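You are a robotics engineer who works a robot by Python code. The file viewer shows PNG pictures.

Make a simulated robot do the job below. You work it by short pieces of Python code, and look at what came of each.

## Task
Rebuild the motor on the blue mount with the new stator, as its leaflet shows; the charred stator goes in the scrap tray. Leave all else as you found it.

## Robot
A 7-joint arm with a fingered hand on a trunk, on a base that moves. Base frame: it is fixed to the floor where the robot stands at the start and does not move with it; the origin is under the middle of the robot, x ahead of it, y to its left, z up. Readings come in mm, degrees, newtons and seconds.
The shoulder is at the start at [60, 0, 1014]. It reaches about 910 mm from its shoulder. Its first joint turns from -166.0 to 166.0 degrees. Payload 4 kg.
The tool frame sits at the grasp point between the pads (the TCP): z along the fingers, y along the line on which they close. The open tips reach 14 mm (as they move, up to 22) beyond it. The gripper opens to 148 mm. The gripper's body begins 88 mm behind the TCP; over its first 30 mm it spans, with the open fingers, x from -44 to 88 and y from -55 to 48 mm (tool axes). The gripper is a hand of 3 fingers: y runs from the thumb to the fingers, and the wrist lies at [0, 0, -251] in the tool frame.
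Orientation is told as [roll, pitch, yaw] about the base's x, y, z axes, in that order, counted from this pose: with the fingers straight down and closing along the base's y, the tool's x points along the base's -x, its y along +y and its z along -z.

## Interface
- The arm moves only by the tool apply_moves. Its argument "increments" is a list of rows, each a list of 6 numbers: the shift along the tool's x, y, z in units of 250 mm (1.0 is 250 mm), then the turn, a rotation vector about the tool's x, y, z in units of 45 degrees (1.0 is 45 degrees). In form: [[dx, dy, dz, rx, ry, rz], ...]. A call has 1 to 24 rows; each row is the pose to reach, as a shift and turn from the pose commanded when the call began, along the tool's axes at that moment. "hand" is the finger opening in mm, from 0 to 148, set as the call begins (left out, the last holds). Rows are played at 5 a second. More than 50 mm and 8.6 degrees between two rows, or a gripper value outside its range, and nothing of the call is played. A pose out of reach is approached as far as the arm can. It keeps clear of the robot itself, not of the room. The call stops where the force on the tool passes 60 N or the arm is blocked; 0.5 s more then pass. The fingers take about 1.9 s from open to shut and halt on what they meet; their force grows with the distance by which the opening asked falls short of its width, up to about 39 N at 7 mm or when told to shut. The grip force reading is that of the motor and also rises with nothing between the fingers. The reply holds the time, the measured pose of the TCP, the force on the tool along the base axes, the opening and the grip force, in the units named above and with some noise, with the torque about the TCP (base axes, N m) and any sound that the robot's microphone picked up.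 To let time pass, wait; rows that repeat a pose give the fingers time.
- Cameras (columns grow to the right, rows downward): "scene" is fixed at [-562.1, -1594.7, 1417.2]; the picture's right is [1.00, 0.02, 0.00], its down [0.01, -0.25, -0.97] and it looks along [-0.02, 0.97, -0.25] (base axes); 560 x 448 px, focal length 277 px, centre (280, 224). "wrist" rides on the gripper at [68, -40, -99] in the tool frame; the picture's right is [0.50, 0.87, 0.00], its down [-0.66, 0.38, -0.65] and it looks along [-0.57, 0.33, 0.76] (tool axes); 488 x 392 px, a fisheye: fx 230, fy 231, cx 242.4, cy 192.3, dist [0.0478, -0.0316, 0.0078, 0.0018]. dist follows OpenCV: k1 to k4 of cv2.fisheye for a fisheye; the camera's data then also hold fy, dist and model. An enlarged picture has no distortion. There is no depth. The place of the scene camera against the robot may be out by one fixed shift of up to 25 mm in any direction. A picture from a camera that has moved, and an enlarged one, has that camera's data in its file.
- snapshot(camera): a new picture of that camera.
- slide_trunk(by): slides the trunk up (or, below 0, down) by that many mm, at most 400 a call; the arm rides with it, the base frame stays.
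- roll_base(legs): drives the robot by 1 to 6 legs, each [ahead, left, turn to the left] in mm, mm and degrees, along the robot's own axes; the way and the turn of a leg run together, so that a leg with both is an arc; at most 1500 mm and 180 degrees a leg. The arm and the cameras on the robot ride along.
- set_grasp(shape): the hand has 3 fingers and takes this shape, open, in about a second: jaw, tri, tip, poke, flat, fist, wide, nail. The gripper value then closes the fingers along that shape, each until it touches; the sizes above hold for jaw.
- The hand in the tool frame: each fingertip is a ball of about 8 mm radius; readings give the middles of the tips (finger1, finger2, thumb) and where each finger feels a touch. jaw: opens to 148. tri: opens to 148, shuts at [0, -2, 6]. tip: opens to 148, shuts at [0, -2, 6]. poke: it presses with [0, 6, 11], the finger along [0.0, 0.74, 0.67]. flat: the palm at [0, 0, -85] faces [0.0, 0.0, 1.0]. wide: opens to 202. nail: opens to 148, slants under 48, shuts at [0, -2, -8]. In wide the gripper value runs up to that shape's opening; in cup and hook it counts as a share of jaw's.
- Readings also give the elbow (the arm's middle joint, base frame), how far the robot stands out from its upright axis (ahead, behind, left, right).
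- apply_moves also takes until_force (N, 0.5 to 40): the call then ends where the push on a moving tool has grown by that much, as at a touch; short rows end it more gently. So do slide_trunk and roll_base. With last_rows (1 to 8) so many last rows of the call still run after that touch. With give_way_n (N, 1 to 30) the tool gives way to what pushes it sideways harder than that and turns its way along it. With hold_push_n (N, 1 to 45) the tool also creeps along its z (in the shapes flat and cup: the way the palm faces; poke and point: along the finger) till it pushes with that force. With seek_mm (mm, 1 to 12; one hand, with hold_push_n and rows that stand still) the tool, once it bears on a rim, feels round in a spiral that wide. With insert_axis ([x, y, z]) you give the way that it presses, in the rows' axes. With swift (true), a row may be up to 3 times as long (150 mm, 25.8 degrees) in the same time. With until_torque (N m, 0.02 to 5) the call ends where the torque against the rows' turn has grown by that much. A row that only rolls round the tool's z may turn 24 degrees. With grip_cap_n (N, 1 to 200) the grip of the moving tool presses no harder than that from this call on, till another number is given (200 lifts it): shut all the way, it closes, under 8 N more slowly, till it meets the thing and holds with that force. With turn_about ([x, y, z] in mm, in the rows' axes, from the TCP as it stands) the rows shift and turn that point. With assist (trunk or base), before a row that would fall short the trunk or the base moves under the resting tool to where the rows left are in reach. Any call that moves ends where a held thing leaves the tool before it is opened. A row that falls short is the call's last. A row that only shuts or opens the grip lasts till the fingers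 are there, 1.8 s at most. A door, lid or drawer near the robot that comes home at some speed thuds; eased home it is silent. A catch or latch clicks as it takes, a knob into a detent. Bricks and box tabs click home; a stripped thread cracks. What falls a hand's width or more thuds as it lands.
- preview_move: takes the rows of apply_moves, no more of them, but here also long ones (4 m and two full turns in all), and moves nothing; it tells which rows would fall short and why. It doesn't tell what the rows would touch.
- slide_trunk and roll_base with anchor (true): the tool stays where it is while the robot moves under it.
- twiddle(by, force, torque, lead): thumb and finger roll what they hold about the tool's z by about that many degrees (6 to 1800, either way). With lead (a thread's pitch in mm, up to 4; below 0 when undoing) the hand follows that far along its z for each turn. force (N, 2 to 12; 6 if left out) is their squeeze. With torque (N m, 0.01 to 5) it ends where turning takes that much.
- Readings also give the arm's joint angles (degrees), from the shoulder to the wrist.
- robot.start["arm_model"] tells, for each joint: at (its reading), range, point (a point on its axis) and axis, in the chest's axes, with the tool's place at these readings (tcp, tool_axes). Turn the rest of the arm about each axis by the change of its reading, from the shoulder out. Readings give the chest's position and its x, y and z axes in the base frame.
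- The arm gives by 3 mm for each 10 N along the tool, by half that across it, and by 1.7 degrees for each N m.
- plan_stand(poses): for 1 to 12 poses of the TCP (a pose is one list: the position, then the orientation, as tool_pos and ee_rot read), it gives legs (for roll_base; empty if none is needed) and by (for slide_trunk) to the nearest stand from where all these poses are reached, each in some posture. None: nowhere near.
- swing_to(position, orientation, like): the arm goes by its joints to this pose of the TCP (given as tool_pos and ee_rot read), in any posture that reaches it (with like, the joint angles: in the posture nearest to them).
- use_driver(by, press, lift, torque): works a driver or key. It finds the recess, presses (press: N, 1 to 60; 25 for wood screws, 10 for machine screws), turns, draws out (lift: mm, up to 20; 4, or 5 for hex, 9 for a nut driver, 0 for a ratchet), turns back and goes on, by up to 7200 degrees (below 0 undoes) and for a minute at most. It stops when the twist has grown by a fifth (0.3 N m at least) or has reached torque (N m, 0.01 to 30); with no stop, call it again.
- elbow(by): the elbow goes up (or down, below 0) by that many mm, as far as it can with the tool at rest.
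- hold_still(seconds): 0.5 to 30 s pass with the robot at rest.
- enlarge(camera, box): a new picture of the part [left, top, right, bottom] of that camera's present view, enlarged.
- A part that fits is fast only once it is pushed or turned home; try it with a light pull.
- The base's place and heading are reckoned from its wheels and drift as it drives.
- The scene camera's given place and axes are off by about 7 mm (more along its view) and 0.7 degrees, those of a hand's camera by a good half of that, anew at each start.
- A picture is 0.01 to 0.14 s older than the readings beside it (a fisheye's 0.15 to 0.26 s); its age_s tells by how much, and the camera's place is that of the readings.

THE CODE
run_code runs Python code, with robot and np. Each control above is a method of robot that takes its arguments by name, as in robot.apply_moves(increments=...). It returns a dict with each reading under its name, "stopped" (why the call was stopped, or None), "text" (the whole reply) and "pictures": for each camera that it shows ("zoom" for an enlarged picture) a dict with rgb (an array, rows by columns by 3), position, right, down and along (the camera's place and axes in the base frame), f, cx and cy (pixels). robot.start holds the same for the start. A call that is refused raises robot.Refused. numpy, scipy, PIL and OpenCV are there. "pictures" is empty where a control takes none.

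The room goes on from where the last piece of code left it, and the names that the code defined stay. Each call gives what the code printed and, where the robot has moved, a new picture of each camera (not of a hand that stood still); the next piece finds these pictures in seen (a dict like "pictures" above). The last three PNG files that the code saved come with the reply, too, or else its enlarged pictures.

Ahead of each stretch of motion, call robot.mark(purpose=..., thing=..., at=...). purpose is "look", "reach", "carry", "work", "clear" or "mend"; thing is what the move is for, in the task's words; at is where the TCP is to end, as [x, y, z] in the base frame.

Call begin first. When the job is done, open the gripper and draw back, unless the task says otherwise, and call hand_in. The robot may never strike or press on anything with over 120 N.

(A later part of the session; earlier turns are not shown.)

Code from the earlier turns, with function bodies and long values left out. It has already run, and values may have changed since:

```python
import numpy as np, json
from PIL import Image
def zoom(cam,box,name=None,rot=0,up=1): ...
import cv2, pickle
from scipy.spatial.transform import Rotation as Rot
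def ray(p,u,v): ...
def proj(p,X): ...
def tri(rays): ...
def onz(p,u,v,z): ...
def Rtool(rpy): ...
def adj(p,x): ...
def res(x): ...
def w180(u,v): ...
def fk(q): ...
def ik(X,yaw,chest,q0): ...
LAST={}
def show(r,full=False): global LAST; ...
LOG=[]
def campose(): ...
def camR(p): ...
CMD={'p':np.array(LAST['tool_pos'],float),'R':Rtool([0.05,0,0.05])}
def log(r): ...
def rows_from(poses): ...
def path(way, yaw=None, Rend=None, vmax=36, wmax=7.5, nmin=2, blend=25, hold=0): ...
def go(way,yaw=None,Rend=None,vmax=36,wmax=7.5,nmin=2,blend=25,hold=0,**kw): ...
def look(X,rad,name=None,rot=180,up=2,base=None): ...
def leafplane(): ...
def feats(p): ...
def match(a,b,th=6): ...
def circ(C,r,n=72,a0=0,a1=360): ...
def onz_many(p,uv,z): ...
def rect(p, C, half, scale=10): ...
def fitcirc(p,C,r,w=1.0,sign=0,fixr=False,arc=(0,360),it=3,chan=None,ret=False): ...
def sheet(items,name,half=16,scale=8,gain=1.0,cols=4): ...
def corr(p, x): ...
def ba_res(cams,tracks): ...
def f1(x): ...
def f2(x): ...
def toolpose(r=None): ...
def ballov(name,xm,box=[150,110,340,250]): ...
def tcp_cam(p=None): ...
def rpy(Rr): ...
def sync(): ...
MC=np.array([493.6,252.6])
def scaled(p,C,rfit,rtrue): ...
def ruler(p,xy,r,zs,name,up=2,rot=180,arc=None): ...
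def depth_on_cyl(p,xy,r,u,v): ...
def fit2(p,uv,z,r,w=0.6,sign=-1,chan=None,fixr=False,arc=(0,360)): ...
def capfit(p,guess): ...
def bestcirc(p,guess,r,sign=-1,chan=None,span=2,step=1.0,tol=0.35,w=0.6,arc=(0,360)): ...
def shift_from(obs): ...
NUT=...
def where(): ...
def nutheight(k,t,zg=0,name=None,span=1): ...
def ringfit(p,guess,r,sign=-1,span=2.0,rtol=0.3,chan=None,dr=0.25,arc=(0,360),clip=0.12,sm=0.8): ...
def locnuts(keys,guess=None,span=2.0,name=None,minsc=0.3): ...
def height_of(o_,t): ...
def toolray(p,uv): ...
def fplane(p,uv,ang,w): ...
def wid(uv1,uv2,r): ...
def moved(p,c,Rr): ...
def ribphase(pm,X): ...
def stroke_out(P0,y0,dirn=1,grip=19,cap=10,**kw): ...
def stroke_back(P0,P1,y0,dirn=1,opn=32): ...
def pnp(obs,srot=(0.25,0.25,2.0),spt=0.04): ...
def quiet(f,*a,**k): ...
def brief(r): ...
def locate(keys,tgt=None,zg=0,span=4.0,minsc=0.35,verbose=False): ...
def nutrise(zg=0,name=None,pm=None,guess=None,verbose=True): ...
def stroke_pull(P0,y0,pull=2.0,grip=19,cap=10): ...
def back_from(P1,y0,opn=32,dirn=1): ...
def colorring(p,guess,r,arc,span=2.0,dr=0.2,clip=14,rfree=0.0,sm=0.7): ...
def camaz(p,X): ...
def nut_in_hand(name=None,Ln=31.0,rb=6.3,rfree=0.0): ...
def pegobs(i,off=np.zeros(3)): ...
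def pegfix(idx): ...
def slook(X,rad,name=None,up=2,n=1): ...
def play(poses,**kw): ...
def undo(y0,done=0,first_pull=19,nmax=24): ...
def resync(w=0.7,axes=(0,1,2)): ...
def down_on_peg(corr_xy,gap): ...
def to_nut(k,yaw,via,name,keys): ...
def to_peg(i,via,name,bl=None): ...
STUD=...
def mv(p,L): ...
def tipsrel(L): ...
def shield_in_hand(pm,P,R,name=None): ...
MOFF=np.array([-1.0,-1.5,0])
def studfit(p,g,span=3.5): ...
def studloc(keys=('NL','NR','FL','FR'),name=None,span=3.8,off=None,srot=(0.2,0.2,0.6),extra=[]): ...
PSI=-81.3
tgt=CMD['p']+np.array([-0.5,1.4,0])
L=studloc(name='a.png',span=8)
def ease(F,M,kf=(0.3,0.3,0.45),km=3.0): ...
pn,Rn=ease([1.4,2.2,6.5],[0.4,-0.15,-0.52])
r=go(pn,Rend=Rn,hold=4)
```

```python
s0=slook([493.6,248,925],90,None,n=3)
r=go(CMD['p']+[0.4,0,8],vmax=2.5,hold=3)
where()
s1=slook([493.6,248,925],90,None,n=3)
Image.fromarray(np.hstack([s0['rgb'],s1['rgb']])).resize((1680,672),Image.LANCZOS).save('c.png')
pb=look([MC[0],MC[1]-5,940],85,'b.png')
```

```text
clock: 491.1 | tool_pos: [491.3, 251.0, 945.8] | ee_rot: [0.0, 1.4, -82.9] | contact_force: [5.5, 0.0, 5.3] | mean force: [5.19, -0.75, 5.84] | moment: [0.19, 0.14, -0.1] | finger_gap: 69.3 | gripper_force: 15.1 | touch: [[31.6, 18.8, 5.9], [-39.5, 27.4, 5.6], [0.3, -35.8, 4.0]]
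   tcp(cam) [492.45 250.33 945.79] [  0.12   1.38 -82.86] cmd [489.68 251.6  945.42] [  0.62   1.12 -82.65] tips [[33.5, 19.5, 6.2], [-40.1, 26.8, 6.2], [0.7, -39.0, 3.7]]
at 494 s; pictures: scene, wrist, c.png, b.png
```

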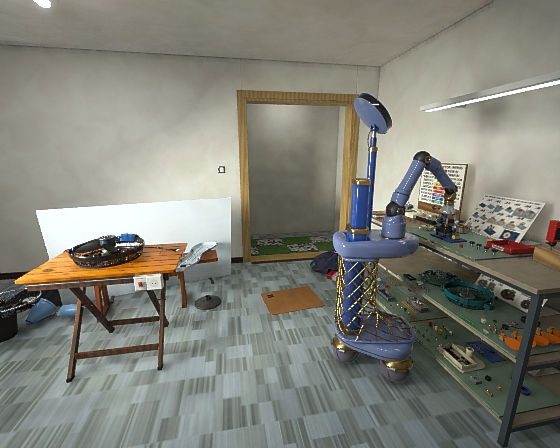

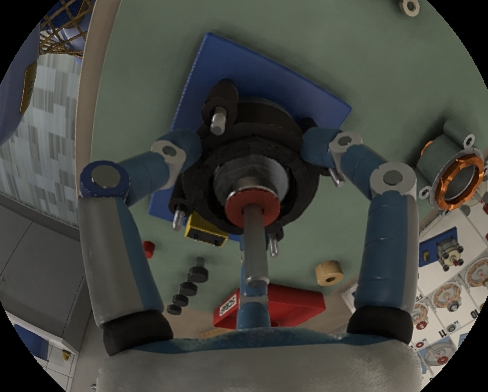

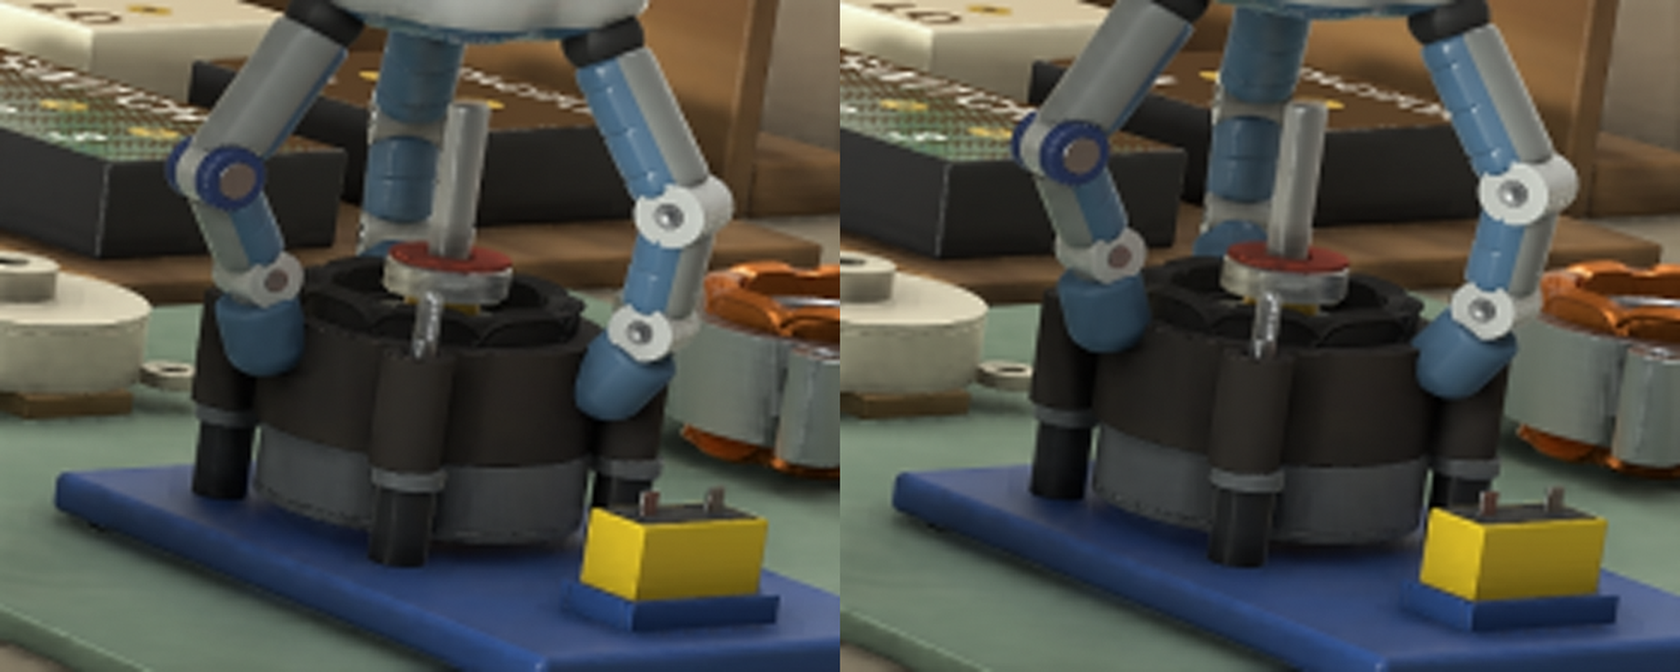

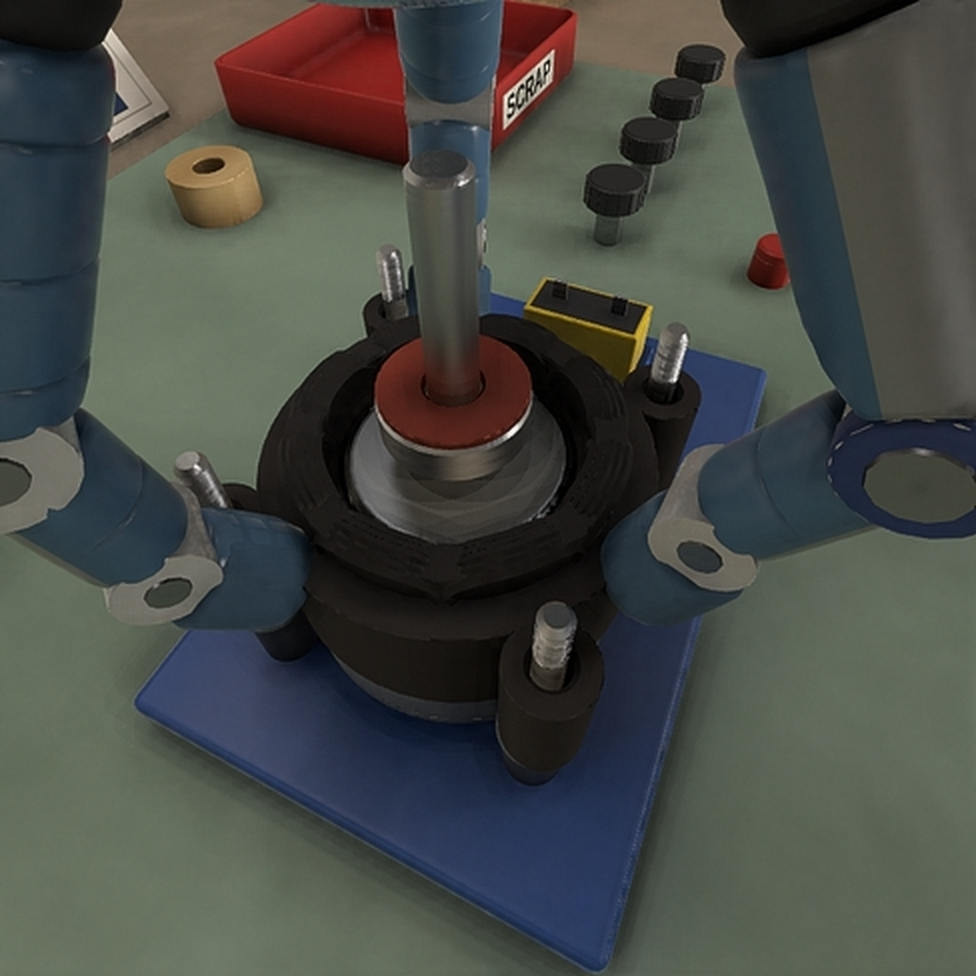

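```python
for i,l in enumerate(LOG):
    if np.abs(l['F']).max()>1.8: print(i,round(l['t'],1),l['tp'],l['rot'],l['F'],l['cmd'])
print(robot.start['text'])
print(robot.start.keys())
print(LAST.keys())
```

```text
4 11.2 [ 486.9  254.4 1002.9] [ -0.1   0.2 -67. ] [-14.6  10.2   6.1] [ 493.9  251.9 1002. ]
5 15.2 [ 477.2  259.8 1015.3] [  0.1  -0.1 -67.2] [-22.4  -3.4  21.8] [ 493.9  251.9 1002. ]
6 16.6 [ 486.1  261.5 1008.8] [  0.2   0.3 -66.7] [ 2.1  0.1 -0.9] [ 493.9  251.9 1002. ]
15 32.7 [531.5 222.  978.9] [  0.    0.3 -67. ] [-1.2 -1.1  5.2] [533.48 223.19 976.07]
19 46.9 [531.3 225.  980. ] [ 0.  -0.2 90.3] [-4.3 -0.3 -0.6] [531.42 224.15 981.1 ]
21 51.6 [530.7 224.  979.9] [ 0.  -0.2 93.1] [-1.2 -3.6  0.2] [529.92 223.85 981.1 ]
23 55.8 [530.7 224.  980.7] [ 0.3 -0.1 93.3] [-2.1 -1.9 -0.3] [529.92 223.85 981.4 ]
25 59.7 [529.  224.  979.5] [ 0.  -0.4 93.5] [-1.2 -2.5 -0.3] [529.92 223.85 981.7 ]
31 71.3 [530.9 222.2 980.1] [ 0.  -0.1 93.4] [-1.1 -2.3 -1. ] [529.92 223.45 981.3 ]
33 75.5 [530.4 223.9 980.6] [ 0.1  0.1 93.3] [-2.1 -2.   0.5] [529.92 223.45 981.4 ]
37 83.2 [531.2 223.6 980.4] [ 0.   0.  93.2] [-0.9 -3.3  0. ] [529.92 223.45 981.6 ]
41 91.5 [530.9 223.6 981.9] [ 0.3  0.1 93.2] [-1.  -0.7 -5.6] [529.92 223.45 984.3 ]
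43 96.1 [531.8 223.4 980.6] [ 0.1  0.1 93. ] [-0.9 -0.5 -5.3] [529.92 223.45 984.51]
45 100.2 [529.8 224.5 982.4] [ 0.3 -0.4 93.3] [ 0.8 -1.7 -4.2] [529.92 223.45 984.72]
47 104.9 [530.4 223.1 981. ] [ 0.2  0.1 93.3] [ 1.2 -1.7 -4.2] [529.92 223.45 984.93]
49 109.8 [530.2 223.2 981.1] [ 0.1  0.1 93.1] [-0.9 -2.2 -3.4] [529.92 223.45 985.14]
51 114.5 [530.8 223.6 981.5] [ 0.4  0.  93.3] [-1.3 -0.8 -4.9] [529.92 223.45 985.35]
53 118.9 [529.8 224.2 982. ] [ 0.  -0.1 93.5] [-1.7 -3.  -5.3] [529.92 223.45 985.56]
63 139.9 [463.3 214.  979.3] [0.2 0.  3.3] [-2.8 -0.6  1.1] [464.29 212.69 981.18]
67 148.0 [463.5 212.8 979.1] [0.1 0.3 3.1] [-3.1  0.7 -0.3] [464.16 212.59 981.23]
69 151.7 [464.  213.3 979.3] [0.1 0.3 3.4] [-0.8  2.8  0.1] [463.91 212.65 981.28]
73 160.7 [463.2 213.4 978.9] [0.1 0.2 3.2] [-1.9  0.2 -0.3] [463.86 212.73 981.49]
81 180.3 [463.5 213.6 978.7] [0.1 0.3 3.3] [-3.1 -0.3 -0.4] [463.53 212.89 982.33]
87 193.0 [463.7 214.  981. ] [0.2 0.2 3.4] [-1.9 -0.1  0.4] [463.13 212.72 982.96]
93 205.6 [464.2 212.5 980.8] [0.4 0.2 3.3] [-3.5 -0.6  0.1] [462.95 212.65 983.59]
97 213.5 [462.9 213.9 981.2] [0.  0.1 3.3] [ 2.6 -0.3  0. ] [462.72 212.59 984.01]
99 217.4 [463.9 212.6 983.3] [0.2 0.4 3.3] [-0.7 -0.8 -5.8] [462.93 212.57 986.72]
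110 240.0 [453.2 280.5 980.2] [ 0.   0.2 33.1] [-0.1  0.  -1.9] [452.52 280.02 981.04]
122 264.7 [454.1 279.8 980.8] [-0.1  0.  33.1] [ 2.7 -1.3  0.8] [452.45 279.79 981.82]
134 289.0 [452.8 281.  980.8] [ 0.1 -0.2 33.3] [ 2.7 -0.2 -0.2] [452.5  279.53 983.08]
136 293.7 [452.9 281.3 981.3] [ 0.   0.1 33. ] [ 0.3 -0.6 -2.5] [452.71 279.51 983.29]
149 321.1 [560.9 -36.1 902.3] [  0.2  -0.2 -12. ] [ 0.2 -1.1  2. ] [559.02 -36.83 902.34]
153 328.8 [519.3 290.  978.7] [ 0.3  0.  63.3] [ 2.3 -0.2 -0.7] [519.25 289.15 979.  ]
161 345.2 [520.4 289.5 979.1] [-0.1  0.1 63.4] [ 2.9 -0.4  1. ] [519.55 289.09 979.2 ]
165 352.9 [520.4 290.6 981. ] [ 0.   0.  63.2] [3.  1.1 0. ] [519.87 288.93 979.62]
185 392.8 [520.5 289.4 981.4] [ 0.   0.2 63.5] [ 2.7 -0.2  0.9] [520.27 288.97 981.72]
199 421.3 [493.1 254.2 962.8] [ -0.1   0.3 -21.8] [-8.8  4.3  5.4] [496.76 251.33 960.75]
200 421.8 [494.7 253.3 962.8] [  0.    0.3 -21.6] [-8.5  2.9  4.2] [496.76 251.33 960.75]
209 439.1 [494.6 251.  996.9] [  0.    0.1 -59.7] [-0.2 -0.9 17. ] [495.42 249.09 990.31]
211 442.6 [494.4 251.6 994.3] [  0.1   0.1 -59.8] [ 0.9 -0.2 14.7] [494.62 249.89 990.31]
212 443.9 [494.3 251.5 994.6] [  0.1   0.1 -59.8] [ 0.7 -0.6 14.2] [494.62 249.89 990.31]
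213 445.8 [ 492.8  250.8 1010.9] [  0.1   0.  -59.8] [-0.6  0.5 20. ] [ 494.62  249.89 1004.31]
223 462.7 [489.1 248.3 986.5] [ -0.1   0.1 -59.8] [-6.5 -4.4  2.4] [494.32 249.39 986.31]
226 472.8 [490.3 252.1 935.8] [  0.5   1.  -82. ] [1.6 1.3 8.4] [488.86 250.94 934.5 ]
227 488.5 [490.8 251.7 937.4] [  0.5   1.5 -82.8] [ 1.4 -0.3  9.1] [489.28 251.6  937.42]
228 491.1 [491.3 251.  945.8] [  0.    1.4 -82.9] [5.5 0.  5.3] [489.68 251.6  945.42]
clock: 0.0
tool_pos: [341.0, -95.2, 1090.6]
ee_rot: [0.1, 0.0, 0.0]
contact_force: [0.1, 0.1, 0.2]
moment: [0.01, 0.0, -0.01]
finger_gap: 147.8
gripper_force: 0.0
shape: jaw
fingertips: [[71.6, 40.3, 5.5], [-71.1, 41.7, 6.6], [-0.2, -81.8, 5.5]]
joint angles: [-6.1, -11.9, -20.5, 109.0, -4.2, 82.2, -103.5]
elbow: [25.5, -16.2, 1346.6]
trunk travel left (down, up): [-449.0, 141.0]
robot x, y, heading: [1.5, -1.2, -0.2]
stands out: [424.0, 285.0, 337.0, 261.0]
chest position: [-0.7, 0.0, 1013.8]
chest axes: [[1.0, 0.0, 0.0], [0.0, 1.0, 0.0], [0.0, 0.0, 1.0]]
dict_keys(['stopped', 'text', 'clock', 'tool_pos', 'ee_rot', 'contact_force', 'moment', 'finger_gap', 'gripper_force', 'shape', 'fingertips', 'joint angles', 'elbow', 'trunk travel left (down, up)', 'robot x, y, heading', 'stands out', 'chest position', 'chest axes', 'pictures', 'arm_model'])
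dict_keys(['stopped', 'text', 'clock', 'tool_pos', 'ee_rot', 'contact_force', 'mean force', 'moment', 'finger_gap', 'gripper_force', 'shape', 'fingertips', 'touch', 'joint angles', 'elbow', "joints allow a turn about the tool's z of", 'trunk travel left (down, up)', 'robot x, y, heading', 'stands out', 'chest position', 'chest axes', 'pictures'])
at 494 s; pictures: none, as the robot has not moved
```

```python
robot.mark(purpose='mend',thing='charred stator',at=[492,250,926])
r=go([CMD['p'][0]+1.0,CMD['p'][1]-0.5,926],Rend=Rtool([0,0,-82.8]),vmax=4,hold=3,until_force=12)
where()
s1=slook([493.6,248,925],90,'c.png',n=3)
pb=look([MC[0],MC[1]-5,935],85,'b.png')
```

```text
clock: 496.4 | tool_pos: [490.9, 252.4, 932.5] | ee_rot: [0.3, 0.6, -83.0] | contact_force: [-0.6, -0.9, 2.6] | moment: [0.1, -0.2, 0.0] | finger_gap: 69.2 | gripper_force: 15.2 | touch: [[31.5, 19.0, 7.2], [-37.6, 26.3, 5.8], [0.9, -36.9, 4.3]] | stopped in row 7: the force on the tool changed by as much as was asked; the commanded pose now lies on the row's line, as far along as the tool got
   tcp(cam) [491.47 251.09 934.58] [  0.43   0.71 -82.91] cmd [490.31 251.29 933.18] [  0.23   0.42 -82.75] tips [[33.9, 19.0, 5.8], [-38.7, 27.2, 5.9], [-0.3, -40.1, 4.3]]
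at 499 s; pictures: scene, wrist, c.png, b.png
```

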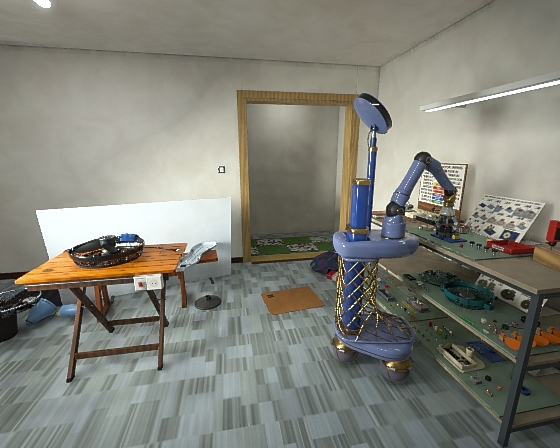

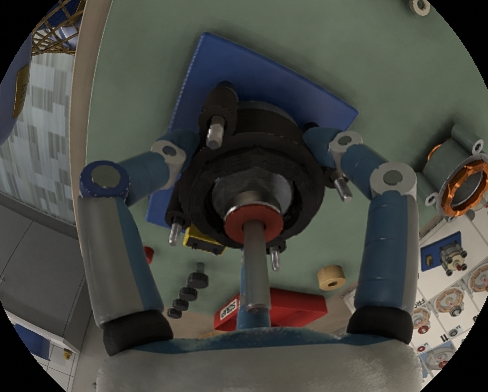

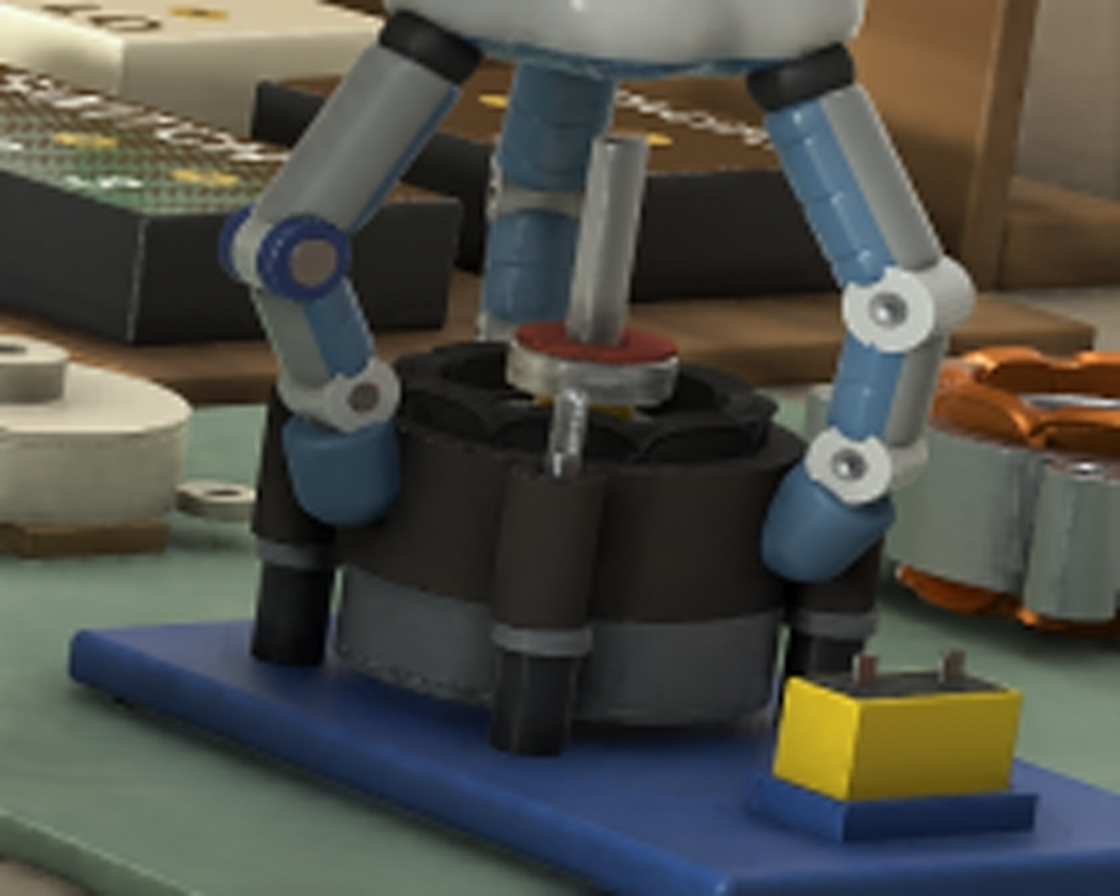

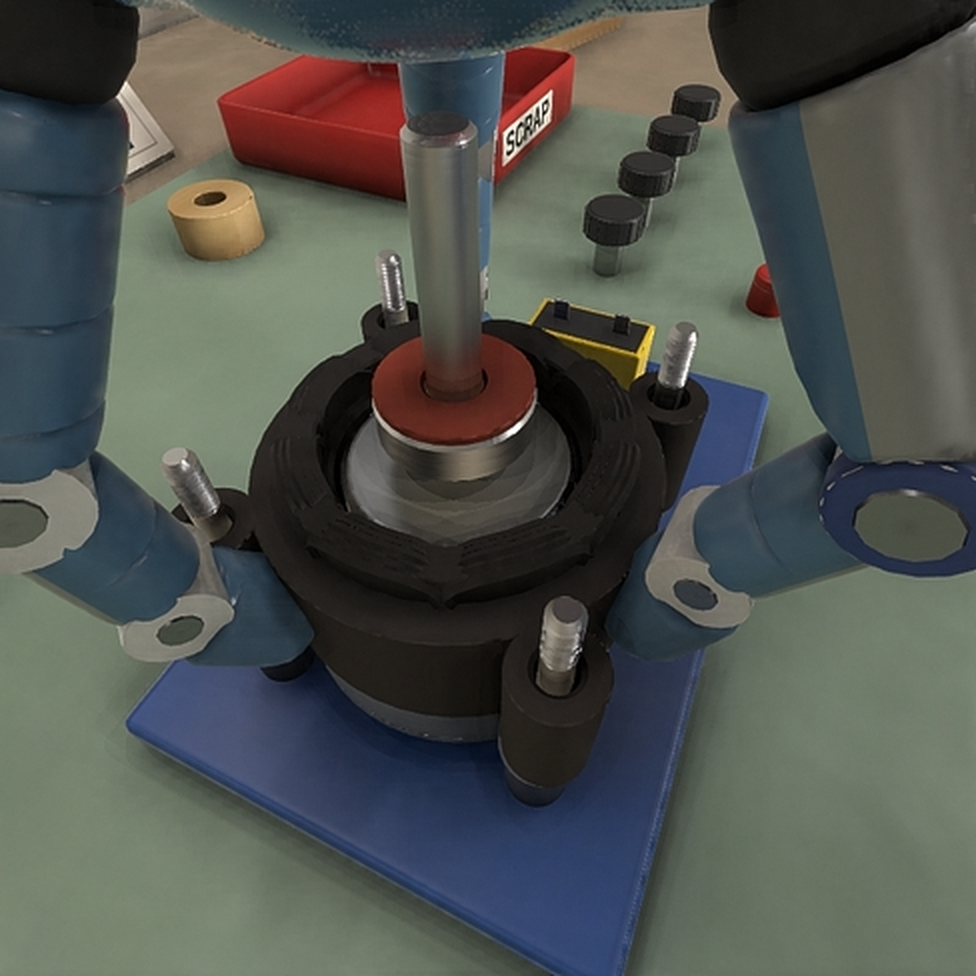

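```python
ims=[];ps=[]
for i in range(6):
    p=zoom('wrist',[140,70,370,300]);ims.append(p['rgb'].astype(float).mean(2));ps.append(p)
    print(p['position'],p.get('age_s'))
A=np.array(ims)
Image.fromarray(np.clip(A.std(0)*20,0,255).astype(np.uint8)).resize((976,976)).save('a.png')
print(A.shape)
for i in range(1,6):
    fl=cv2.calcOpticalFlowFarneback(A[0].astype(np.uint8),A[i].astype(np.uint8),None,0.5,3,21,3,5,1.2,0)
    print(i,[fl[v-12:v+12,u-12:u+12].reshape(-1,2).mean(0).round(2) for u,v in ((245,300),(180,120),(430,150),(70,165),(245,440),(420,60))])
Image.fromarray(ps[0]['rgb']).resize((976,976)).save('b.png')
r=robot.hold_still(seconds=1);show(r,True)
```

```text
[ 443.4  311.7 1032.8] 0.209
[ 443.4  311.7 1032.8] 0.209
[ 443.4  311.7 1032.8] 0.209
[ 443.4  311.7 1032.8] 0.209
[ 443.4  311.7 1032.8] 0.209
[ 443.4  311.7 1032.8] 0.209
(6, 488, 488)
1 [array([-0.03,  0.  ], dtype=float32), array([-0.01, -0.01], dtype=float32), array([0.02, 0.  ], dtype=float32), array([ 0.02, -0.01], dtype=float32), array([-0.  , -0.01], dtype=float32), array([ 0., -0.], dtype=float32)]
2 [array([-0.01,  0.  ], dtype=float32), array([ 0.01, -0.02], dtype=float32), array([ 0.02, -0.  ], dtype=float32), array([ 0.02, -0.02], dtype=float32), array([-0.01, -0.04], dtype=float32), array([ 0.02, -0.  ], dtype=float32)]
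3 [array([-0.02, -0.  ], dtype=float32), array([-0.  , -0.03], dtype=float32), array([ 0.01, -0.02], dtype=float32), array([ 0.02, -0.01], dtype=float32), array([-0.01, -0.  ], dtype=float32), array([ 0.03, -0.  ], dtype=float32)]
4 [array([ 0.01, -0.01], dtype=float32), array([0.01, 0.02], dtype=float32), array([-0.01,  0.  ], dtype=float32), array([0.01, 0.01], dtype=float32), array([0.  , 0.03], dtype=float32), array([-0., -0.], dtype=float32)]
5 [array([0.03, 0.01], dtype=float32), array([-0.  , -0.01], dtype=float32), array([-0.01,  0.02], dtype=float32), array([-0.  ,  0.01], dtype=float32), array([-0.  , -0.02], dtype=float32), array([0.04, 0.02], dtype=float32)]
clock: 499.6
tool_pos: [489.5, 251.1, 935.4]
ee_rot: [0.2, 0.7, -82.5]
contact_force: [0.3, -0.9, 7.8]
mean force: [-0.16, -0.03, 6.12]
moment: [0.19, -0.14, 0.11]
finger_gap: 67.9
gripper_force: 15.0
shape: tip
fingertips: [[33.8, 19.7, 6.0], [-41.0, 27.5, 6.8], [0.4, -37.9, 4.7]]
touch: [[31.8, 18.2, 6.7], [-39.1, 26.1, 6.2], [-0.1, -36.0, 5.0]]
joint angles: [-14.2, 21.0, 4.6, 113.0, -1.3, 45.8, 12.2]
elbow: [248.6, 159.7, 1381.7]
trunk travel left (down, up): [-518.0, 72.0]
robot x, y, heading: [36.0, 116.8, 0.4]
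stands out: [508.0, 328.0, 336.0, 301.0]
chest position: [38.6, 118.9, 1082.0]
chest axes: [[1.0, 0.0027, 0.0004], [-0.0027, 1.0, 0.0001], [-0.0004, -0.0001, 1.0]]
at 500 s; pictures: scene, wrist, a.png, b.png
```

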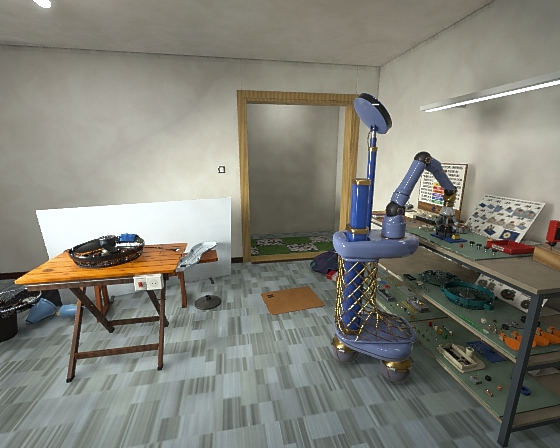

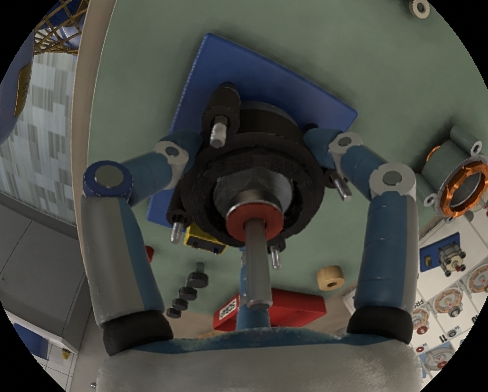

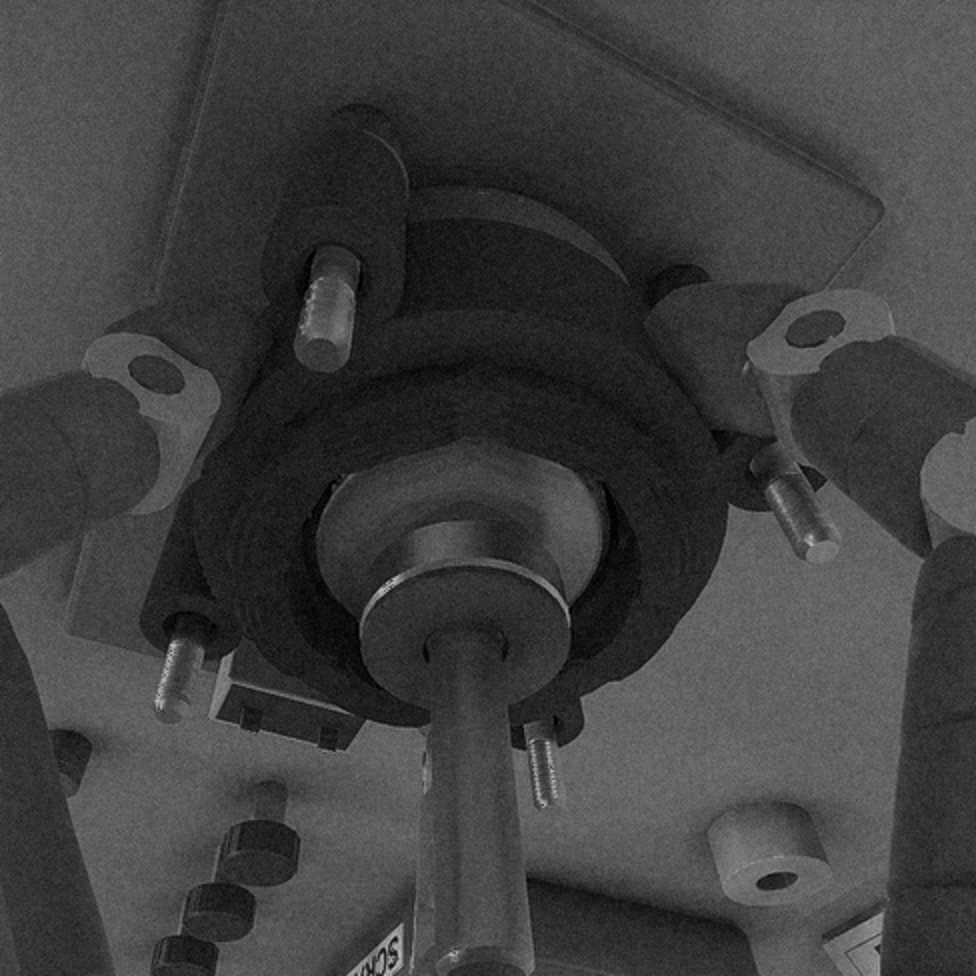

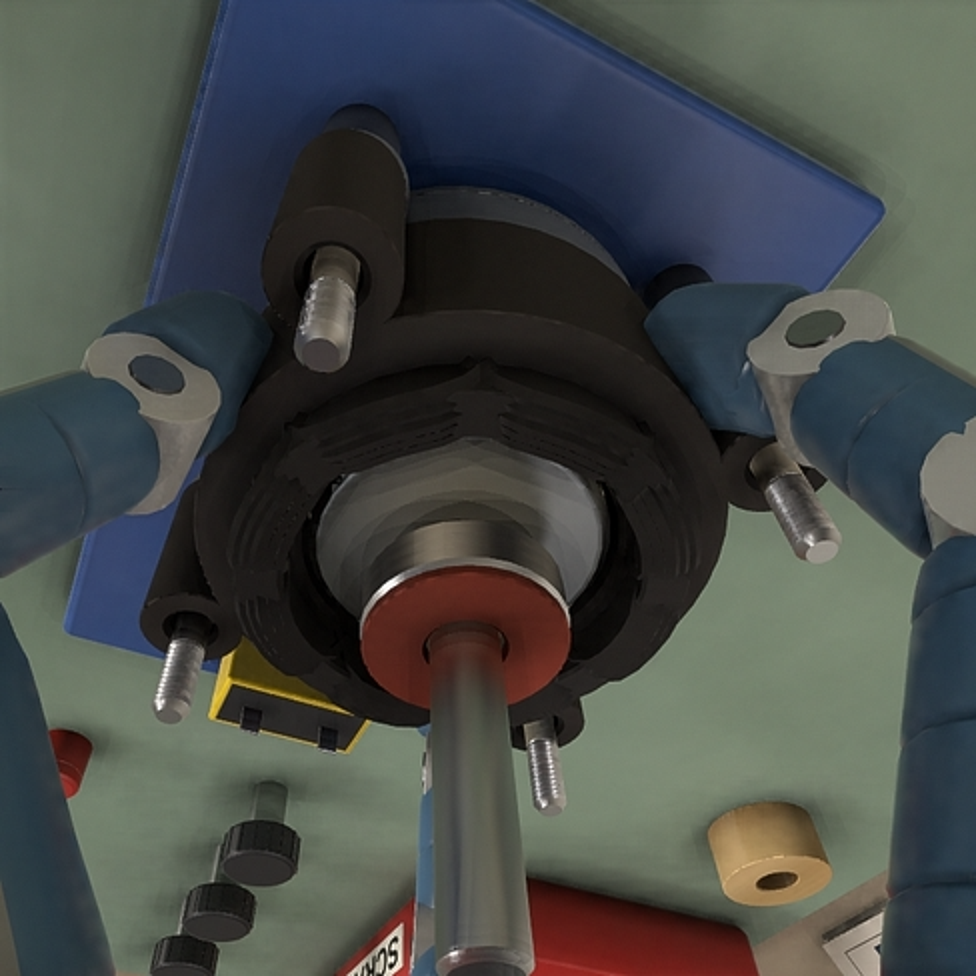

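```python
ims=[];ps=[]
for i in range(8):
    r_=robot.enlarge(camera='wrist',box=[140,70,370,300]);p=r_['pictures']['zoom'];ims.append(p['rgb'].astype(float).mean(2));ps.append(p)
    print(r_.get('clock'),p['position'],p['along'])
A=np.array(ims)
Image.fromarray(np.clip(A.std(0)*10,0,255).astype(np.uint8)).resize((976,976)).save('a.png')
print('washer, NL stud, f1 joint, th joint, shaft, mount corner, ring')
for i in range(1,8):
    fl=cv2.calcOpticalFlowFarneback(A[0].astype(np.uint8),A[i].astype(np.uint8),None,0.5,3,21,3,5,1.2,0)
    print(i,*[fl[v-10:v+10,u-10:u+10].reshape(-1,2).mean(0).round(1) for u,v in ((205,295),(162,170),(410,165),(78,187),(235,475),(436,105),(388,440))])
```

```text
None [ 442.5  311.6 1034.4] [ 0.4  -0.51 -0.76]
None [ 442.5  311.5 1034.4] [ 0.4  -0.51 -0.76]
None [ 442.5  311.7 1034.4] [ 0.4  -0.51 -0.76]
None [ 443.1  312.3 1033.9] [ 0.4  -0.51 -0.76]
None [ 443.2  312.2 1033.9] [ 0.4  -0.51 -0.76]
None [ 443.2  312.1 1033.9] [ 0.4  -0.51 -0.76]
None [ 443.2  312.1 1034.1] [ 0.4  -0.51 -0.76]
None [ 443.1  312.2 1034.1] [ 0.4  -0.51 -0.76]
washer, NL stud, f1 joint, th joint, shaft, mount corner, ring
1 [ 0.2 -0.1] [ 0.6 -0.2] [ 0.2 -0.1] [0.2 0.1] [ 0.1 -0.3] [-0.2  0.2] [0.1 0.1]
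2 [ 0.3 -0.1] [ 0.7 -0.2] [ 0.3 -0.1] [0.2 0.1] [ 0.4 -0.2] [-0.1  0. ] [ 0.  -0.1]
3 [ 0.1 -0.1] [ 0.5 -0.1] [-0. -0.] [0.2 0.1] [-0.  -0.1] [-0.1 -0.2] [-0.1 -0.4]
4 [ 0.4 -0. ] [0.4 0.3] [ 0.2 -0. ] [0.3 0.1] [0.2 0.1] [ 0.3 -0.3] [ 0.1 -0.6]
5 [ 0.2 -0.1] [ 0.5 -0.1] [ 0.2 -0. ] [0.4 0.2] [ 0.2 -0.1] [-0.  -0.2] [ 0.2 -0.3]
6 [ 0.3 -0.2] [0.8 0.1] [ 0.2 -0. ] [0.4 0.2] [ 0.5 -0.4] [ 0.  -0.1] [ 0.1 -0.3]
7 [ 0.1 -0.4] [ 0.9 -0.5] [ 0.1 -0.1] [0.5 0.2] [ 0.4 -1.1] [-0.1 -0.2] [-0.  -0.3]
at 505 s; pictures: a.png
```

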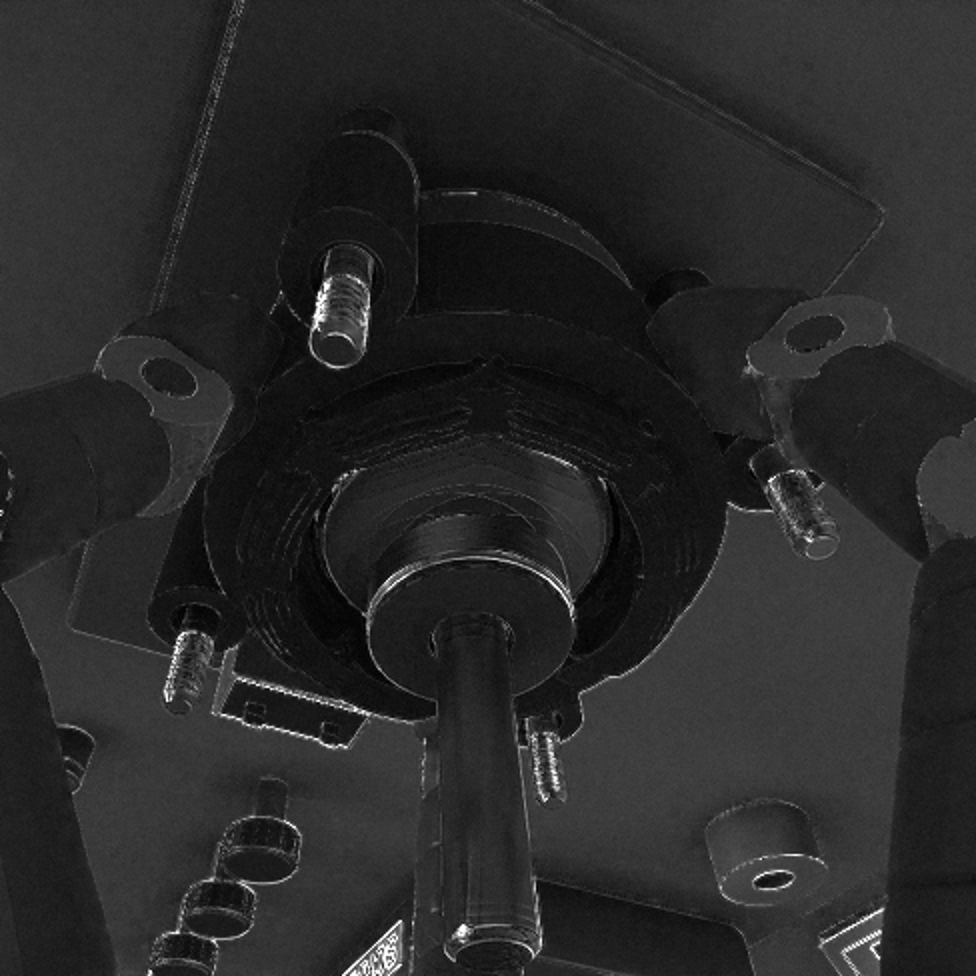

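```python
r=go(CMD['p'],hold=4,hand=66,grip_cap_n=200)
where()
import time
time.sleep(1.5)
r2=robot.snapshot(camera='wrist');print(r2['text'][:200])
```

```text
clock: 511.9 | tool_pos: [491.3, 252.6, 940.3] | ee_rot: [0.4, 1.0, -82.8] | contact_force: [1.2, -2.6, 6.3] | mean force: [0.28, -1.27, 11.1] | moment: [0.24, 0.14, 0.13] | finger_gap: 68.6 | gripper_force: 14.5
   tcp(cam) [491.31 252.49 939.18] [  0.44   1.15 -82.51] cmd [490.31 251.29 933.18] [  0.23   0.42 -82.75] tips [[33.8, 20.1, 4.9], [-41.0, 27.5, 6.8], [0.4, -37.9, 4.7]]
taken
at 514 s; pictures: scene, wrist
```

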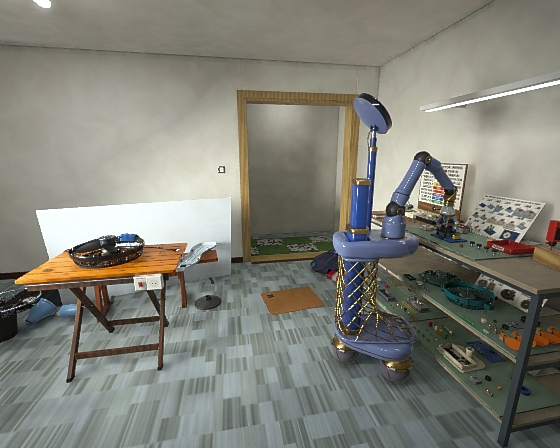

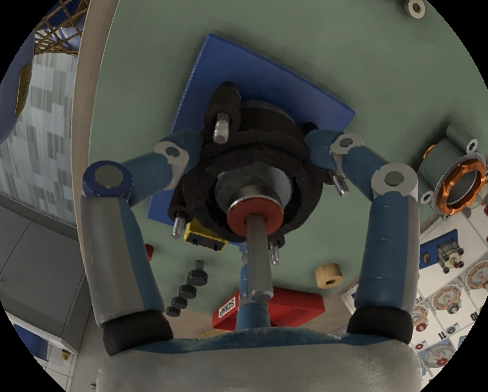

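```python
def resting(t=1.0):
    time.sleep(t);robot.snapshot(camera='wrist')
r=go(CMD['p'],hold=4,hand=72)
print(r['fingertips'],r.get('touch'))
where()
resting()
```

```text
clock: 520.5 | tool_pos: [493.5, 252.6, 942.0] | ee_rot: [0.6, 1.5, -82.8] | contact_force: [0.5, 0.9, 7.4] | mean force: [1.56, -0.34, 6.7] | moment: [0.21, -0.06, 0.02] | finger_gap: 72.7 | gripper_force: 2.5
[[35.1, 21.2, 5.1], [-42.6, 27.1, 6.1], [-0.1, -40.2, 4.6]] None
   tcp(cam) [493.2  253.18 942.32] [  0.54   1.53 -82.61] cmd [490.31 251.29 933.18] [  0.23   0.42 -82.75] tips [[35.1, 21.2, 5.1], [-42.6, 27.1, 6.1], [-0.1, -40.2, 4.6]]
at 522 s; pictures: scene, wrist
```

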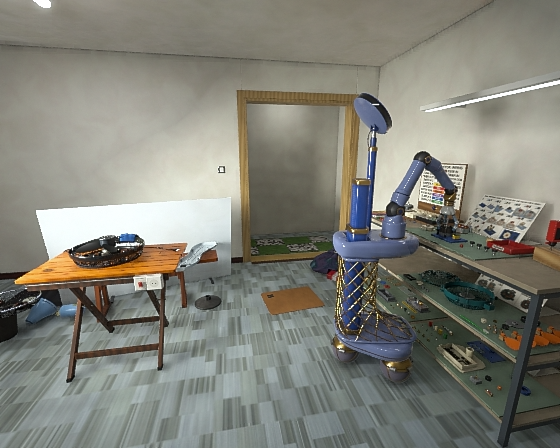

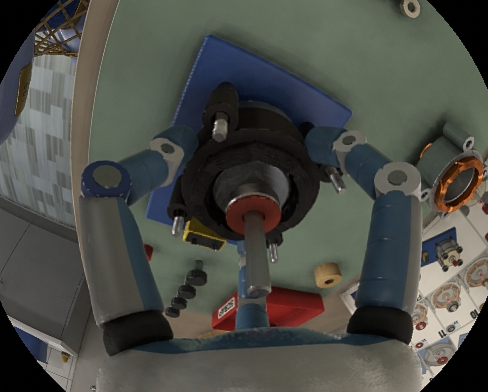

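```python
L=studloc(span=8,off=np.array([0,-6.,0]),srot=(0.2,0.2,5));tipsrel(L)
zoom('wrist',[285,105,385,205],'a.png',rot=180,up=2)
zoom('wrist',[130,105,230,205],'b.png',rot=180,up=2)
slook([493.6,248,950],80,'c.png',n=1);
```

```text
in motor frame [487.88 259.41 942.26] [  0.49   1.4  -85.4 ] n 4 e 0.005 cmd-motor [ 2.43 -8.12 -9.08] ['NL 0.87', 'NR 0.78', 'FL 0.97', 'FR 0.69']
   f1 [506.23 296.21 938.2 ] r 45.4 ang 73.9 stud dist 16.6
   f2 [518.35 219.29 935.35] r 41.5 ang -53.4 stud dist 14.8
   th [447.85 256.21 937.31] r 45.9 ang 175.5 stud dist 25.8
at 522 s; pictures: a.png, b.png, c.png
```

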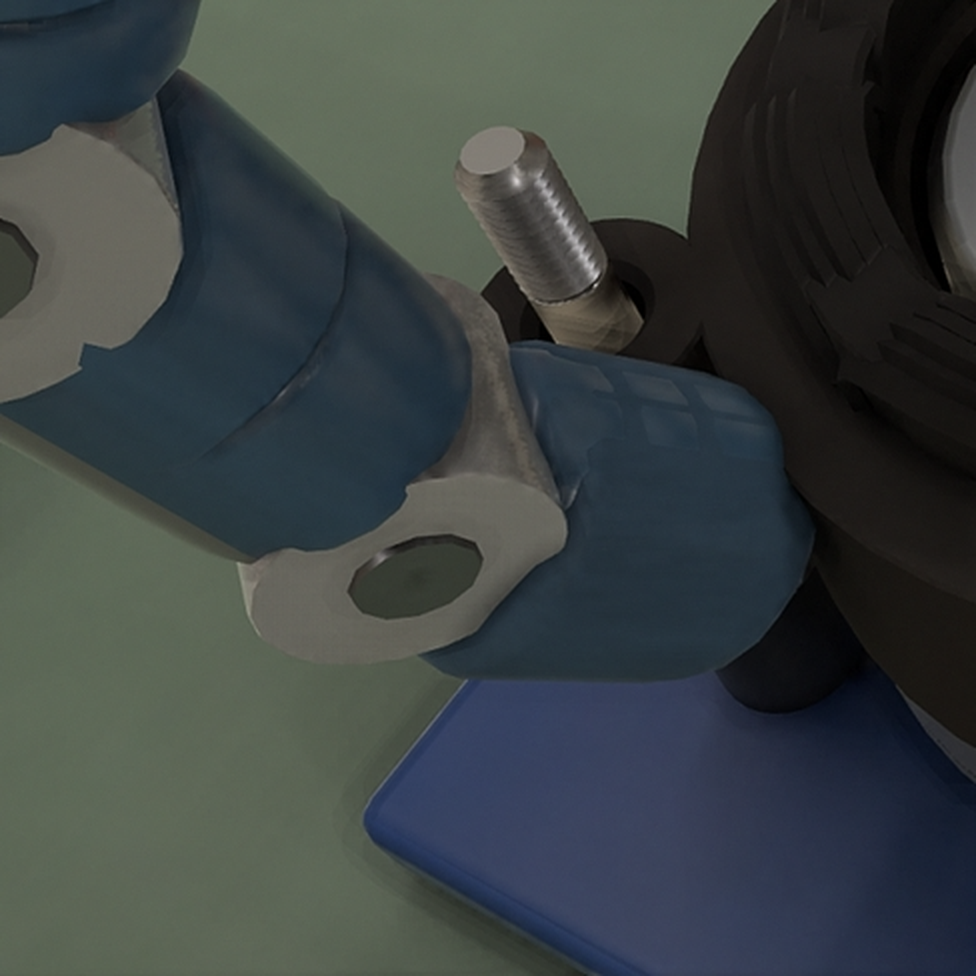

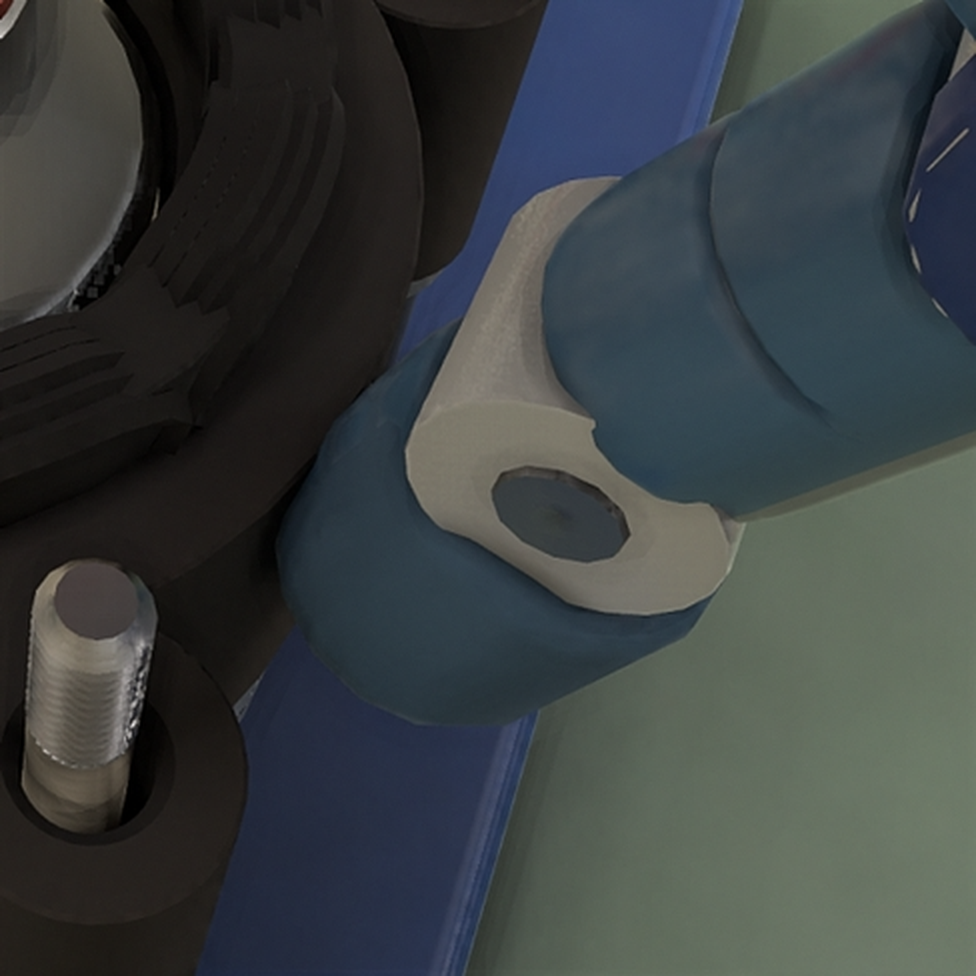

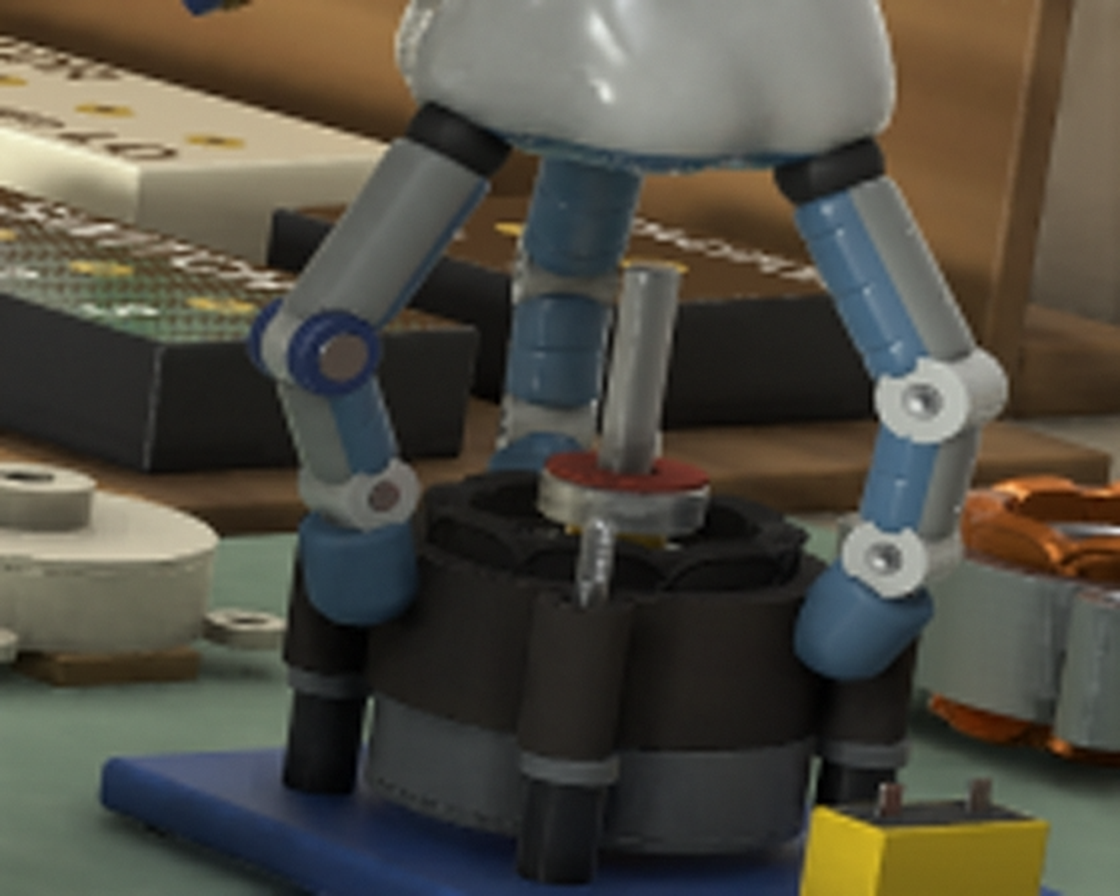

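```python
robot.mark(purpose='mend',thing='charred stator',at=[510,250,930])
r=robot.set_grasp(shape='jaw');show(r);log(r)
where()
L=studloc(span=8,off=np.array([3,-6.,0]),srot=(0.2,0.2,5),name='a.png');tipsrel(L)
print(MC,STUD,NUT,MOFF)
slook([493.6,248,950],110,'c.png',n=1);
```

```text
clock: 522.5 | tool_pos: [491.5, 251.9, 940.4] | ee_rot: [0.5, 1.4, -82.8] | contact_force: [-1.1, 1.0, 0.1] | moment: [-0.02, 0.0, -0.01] | finger_gap: 138.5 | gripper_force: 0.0
   tcp(cam) [492.55 252.6  940.05] [  0.49   1.21 -82.64] cmd [490.31 251.29 933.18] [  0.23   0.42 -82.75] tips [[67.7, 40.1, 5.5], [-70.2, 39.9, 6.4], [0.3, -81.9, 5.3]]
   in motor frame [487.52 259.53 940.52] [  0.42   1.14 -85.45] n 4 e 0.011 cmd-motor [ 2.79 -8.24 -7.34] ['NL 0.83', 'NR 0.54', 'FL 0.95', 'FR 0.67']
   f1 [522.16 330.29 936.67] r 82.8 ang 69.8 stud dist 38.9
   f2 [532.9  192.85 933.01] r 71.5 ang -56.7 stud dist 31.3
   th [405.89 253.45 934.62] r 87.7 ang 179.4 stud dist 56.2
[493.6 252.6] {'FL': array([522.08, 291.37, 956.3 ]), 'NL': array([454.83, 281.08, 956.3 ]), 'NR': array([465.12, 213.83, 956.3 ]), 'FR': array([532.37, 224.12, 956.3 ])} {'NL': array([454.85, 281.2 , 974.3 ]), 'NR': array([465.1 , 213.95, 974.3 ]), 'FR': array([532.3, 224.1, 974.3]), 'FL': array([522.05, 291.35, 974.3 ])} [-1.  -1.5  0. ]
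at 523 s; pictures: scene, wrist, a.png, c.png
```

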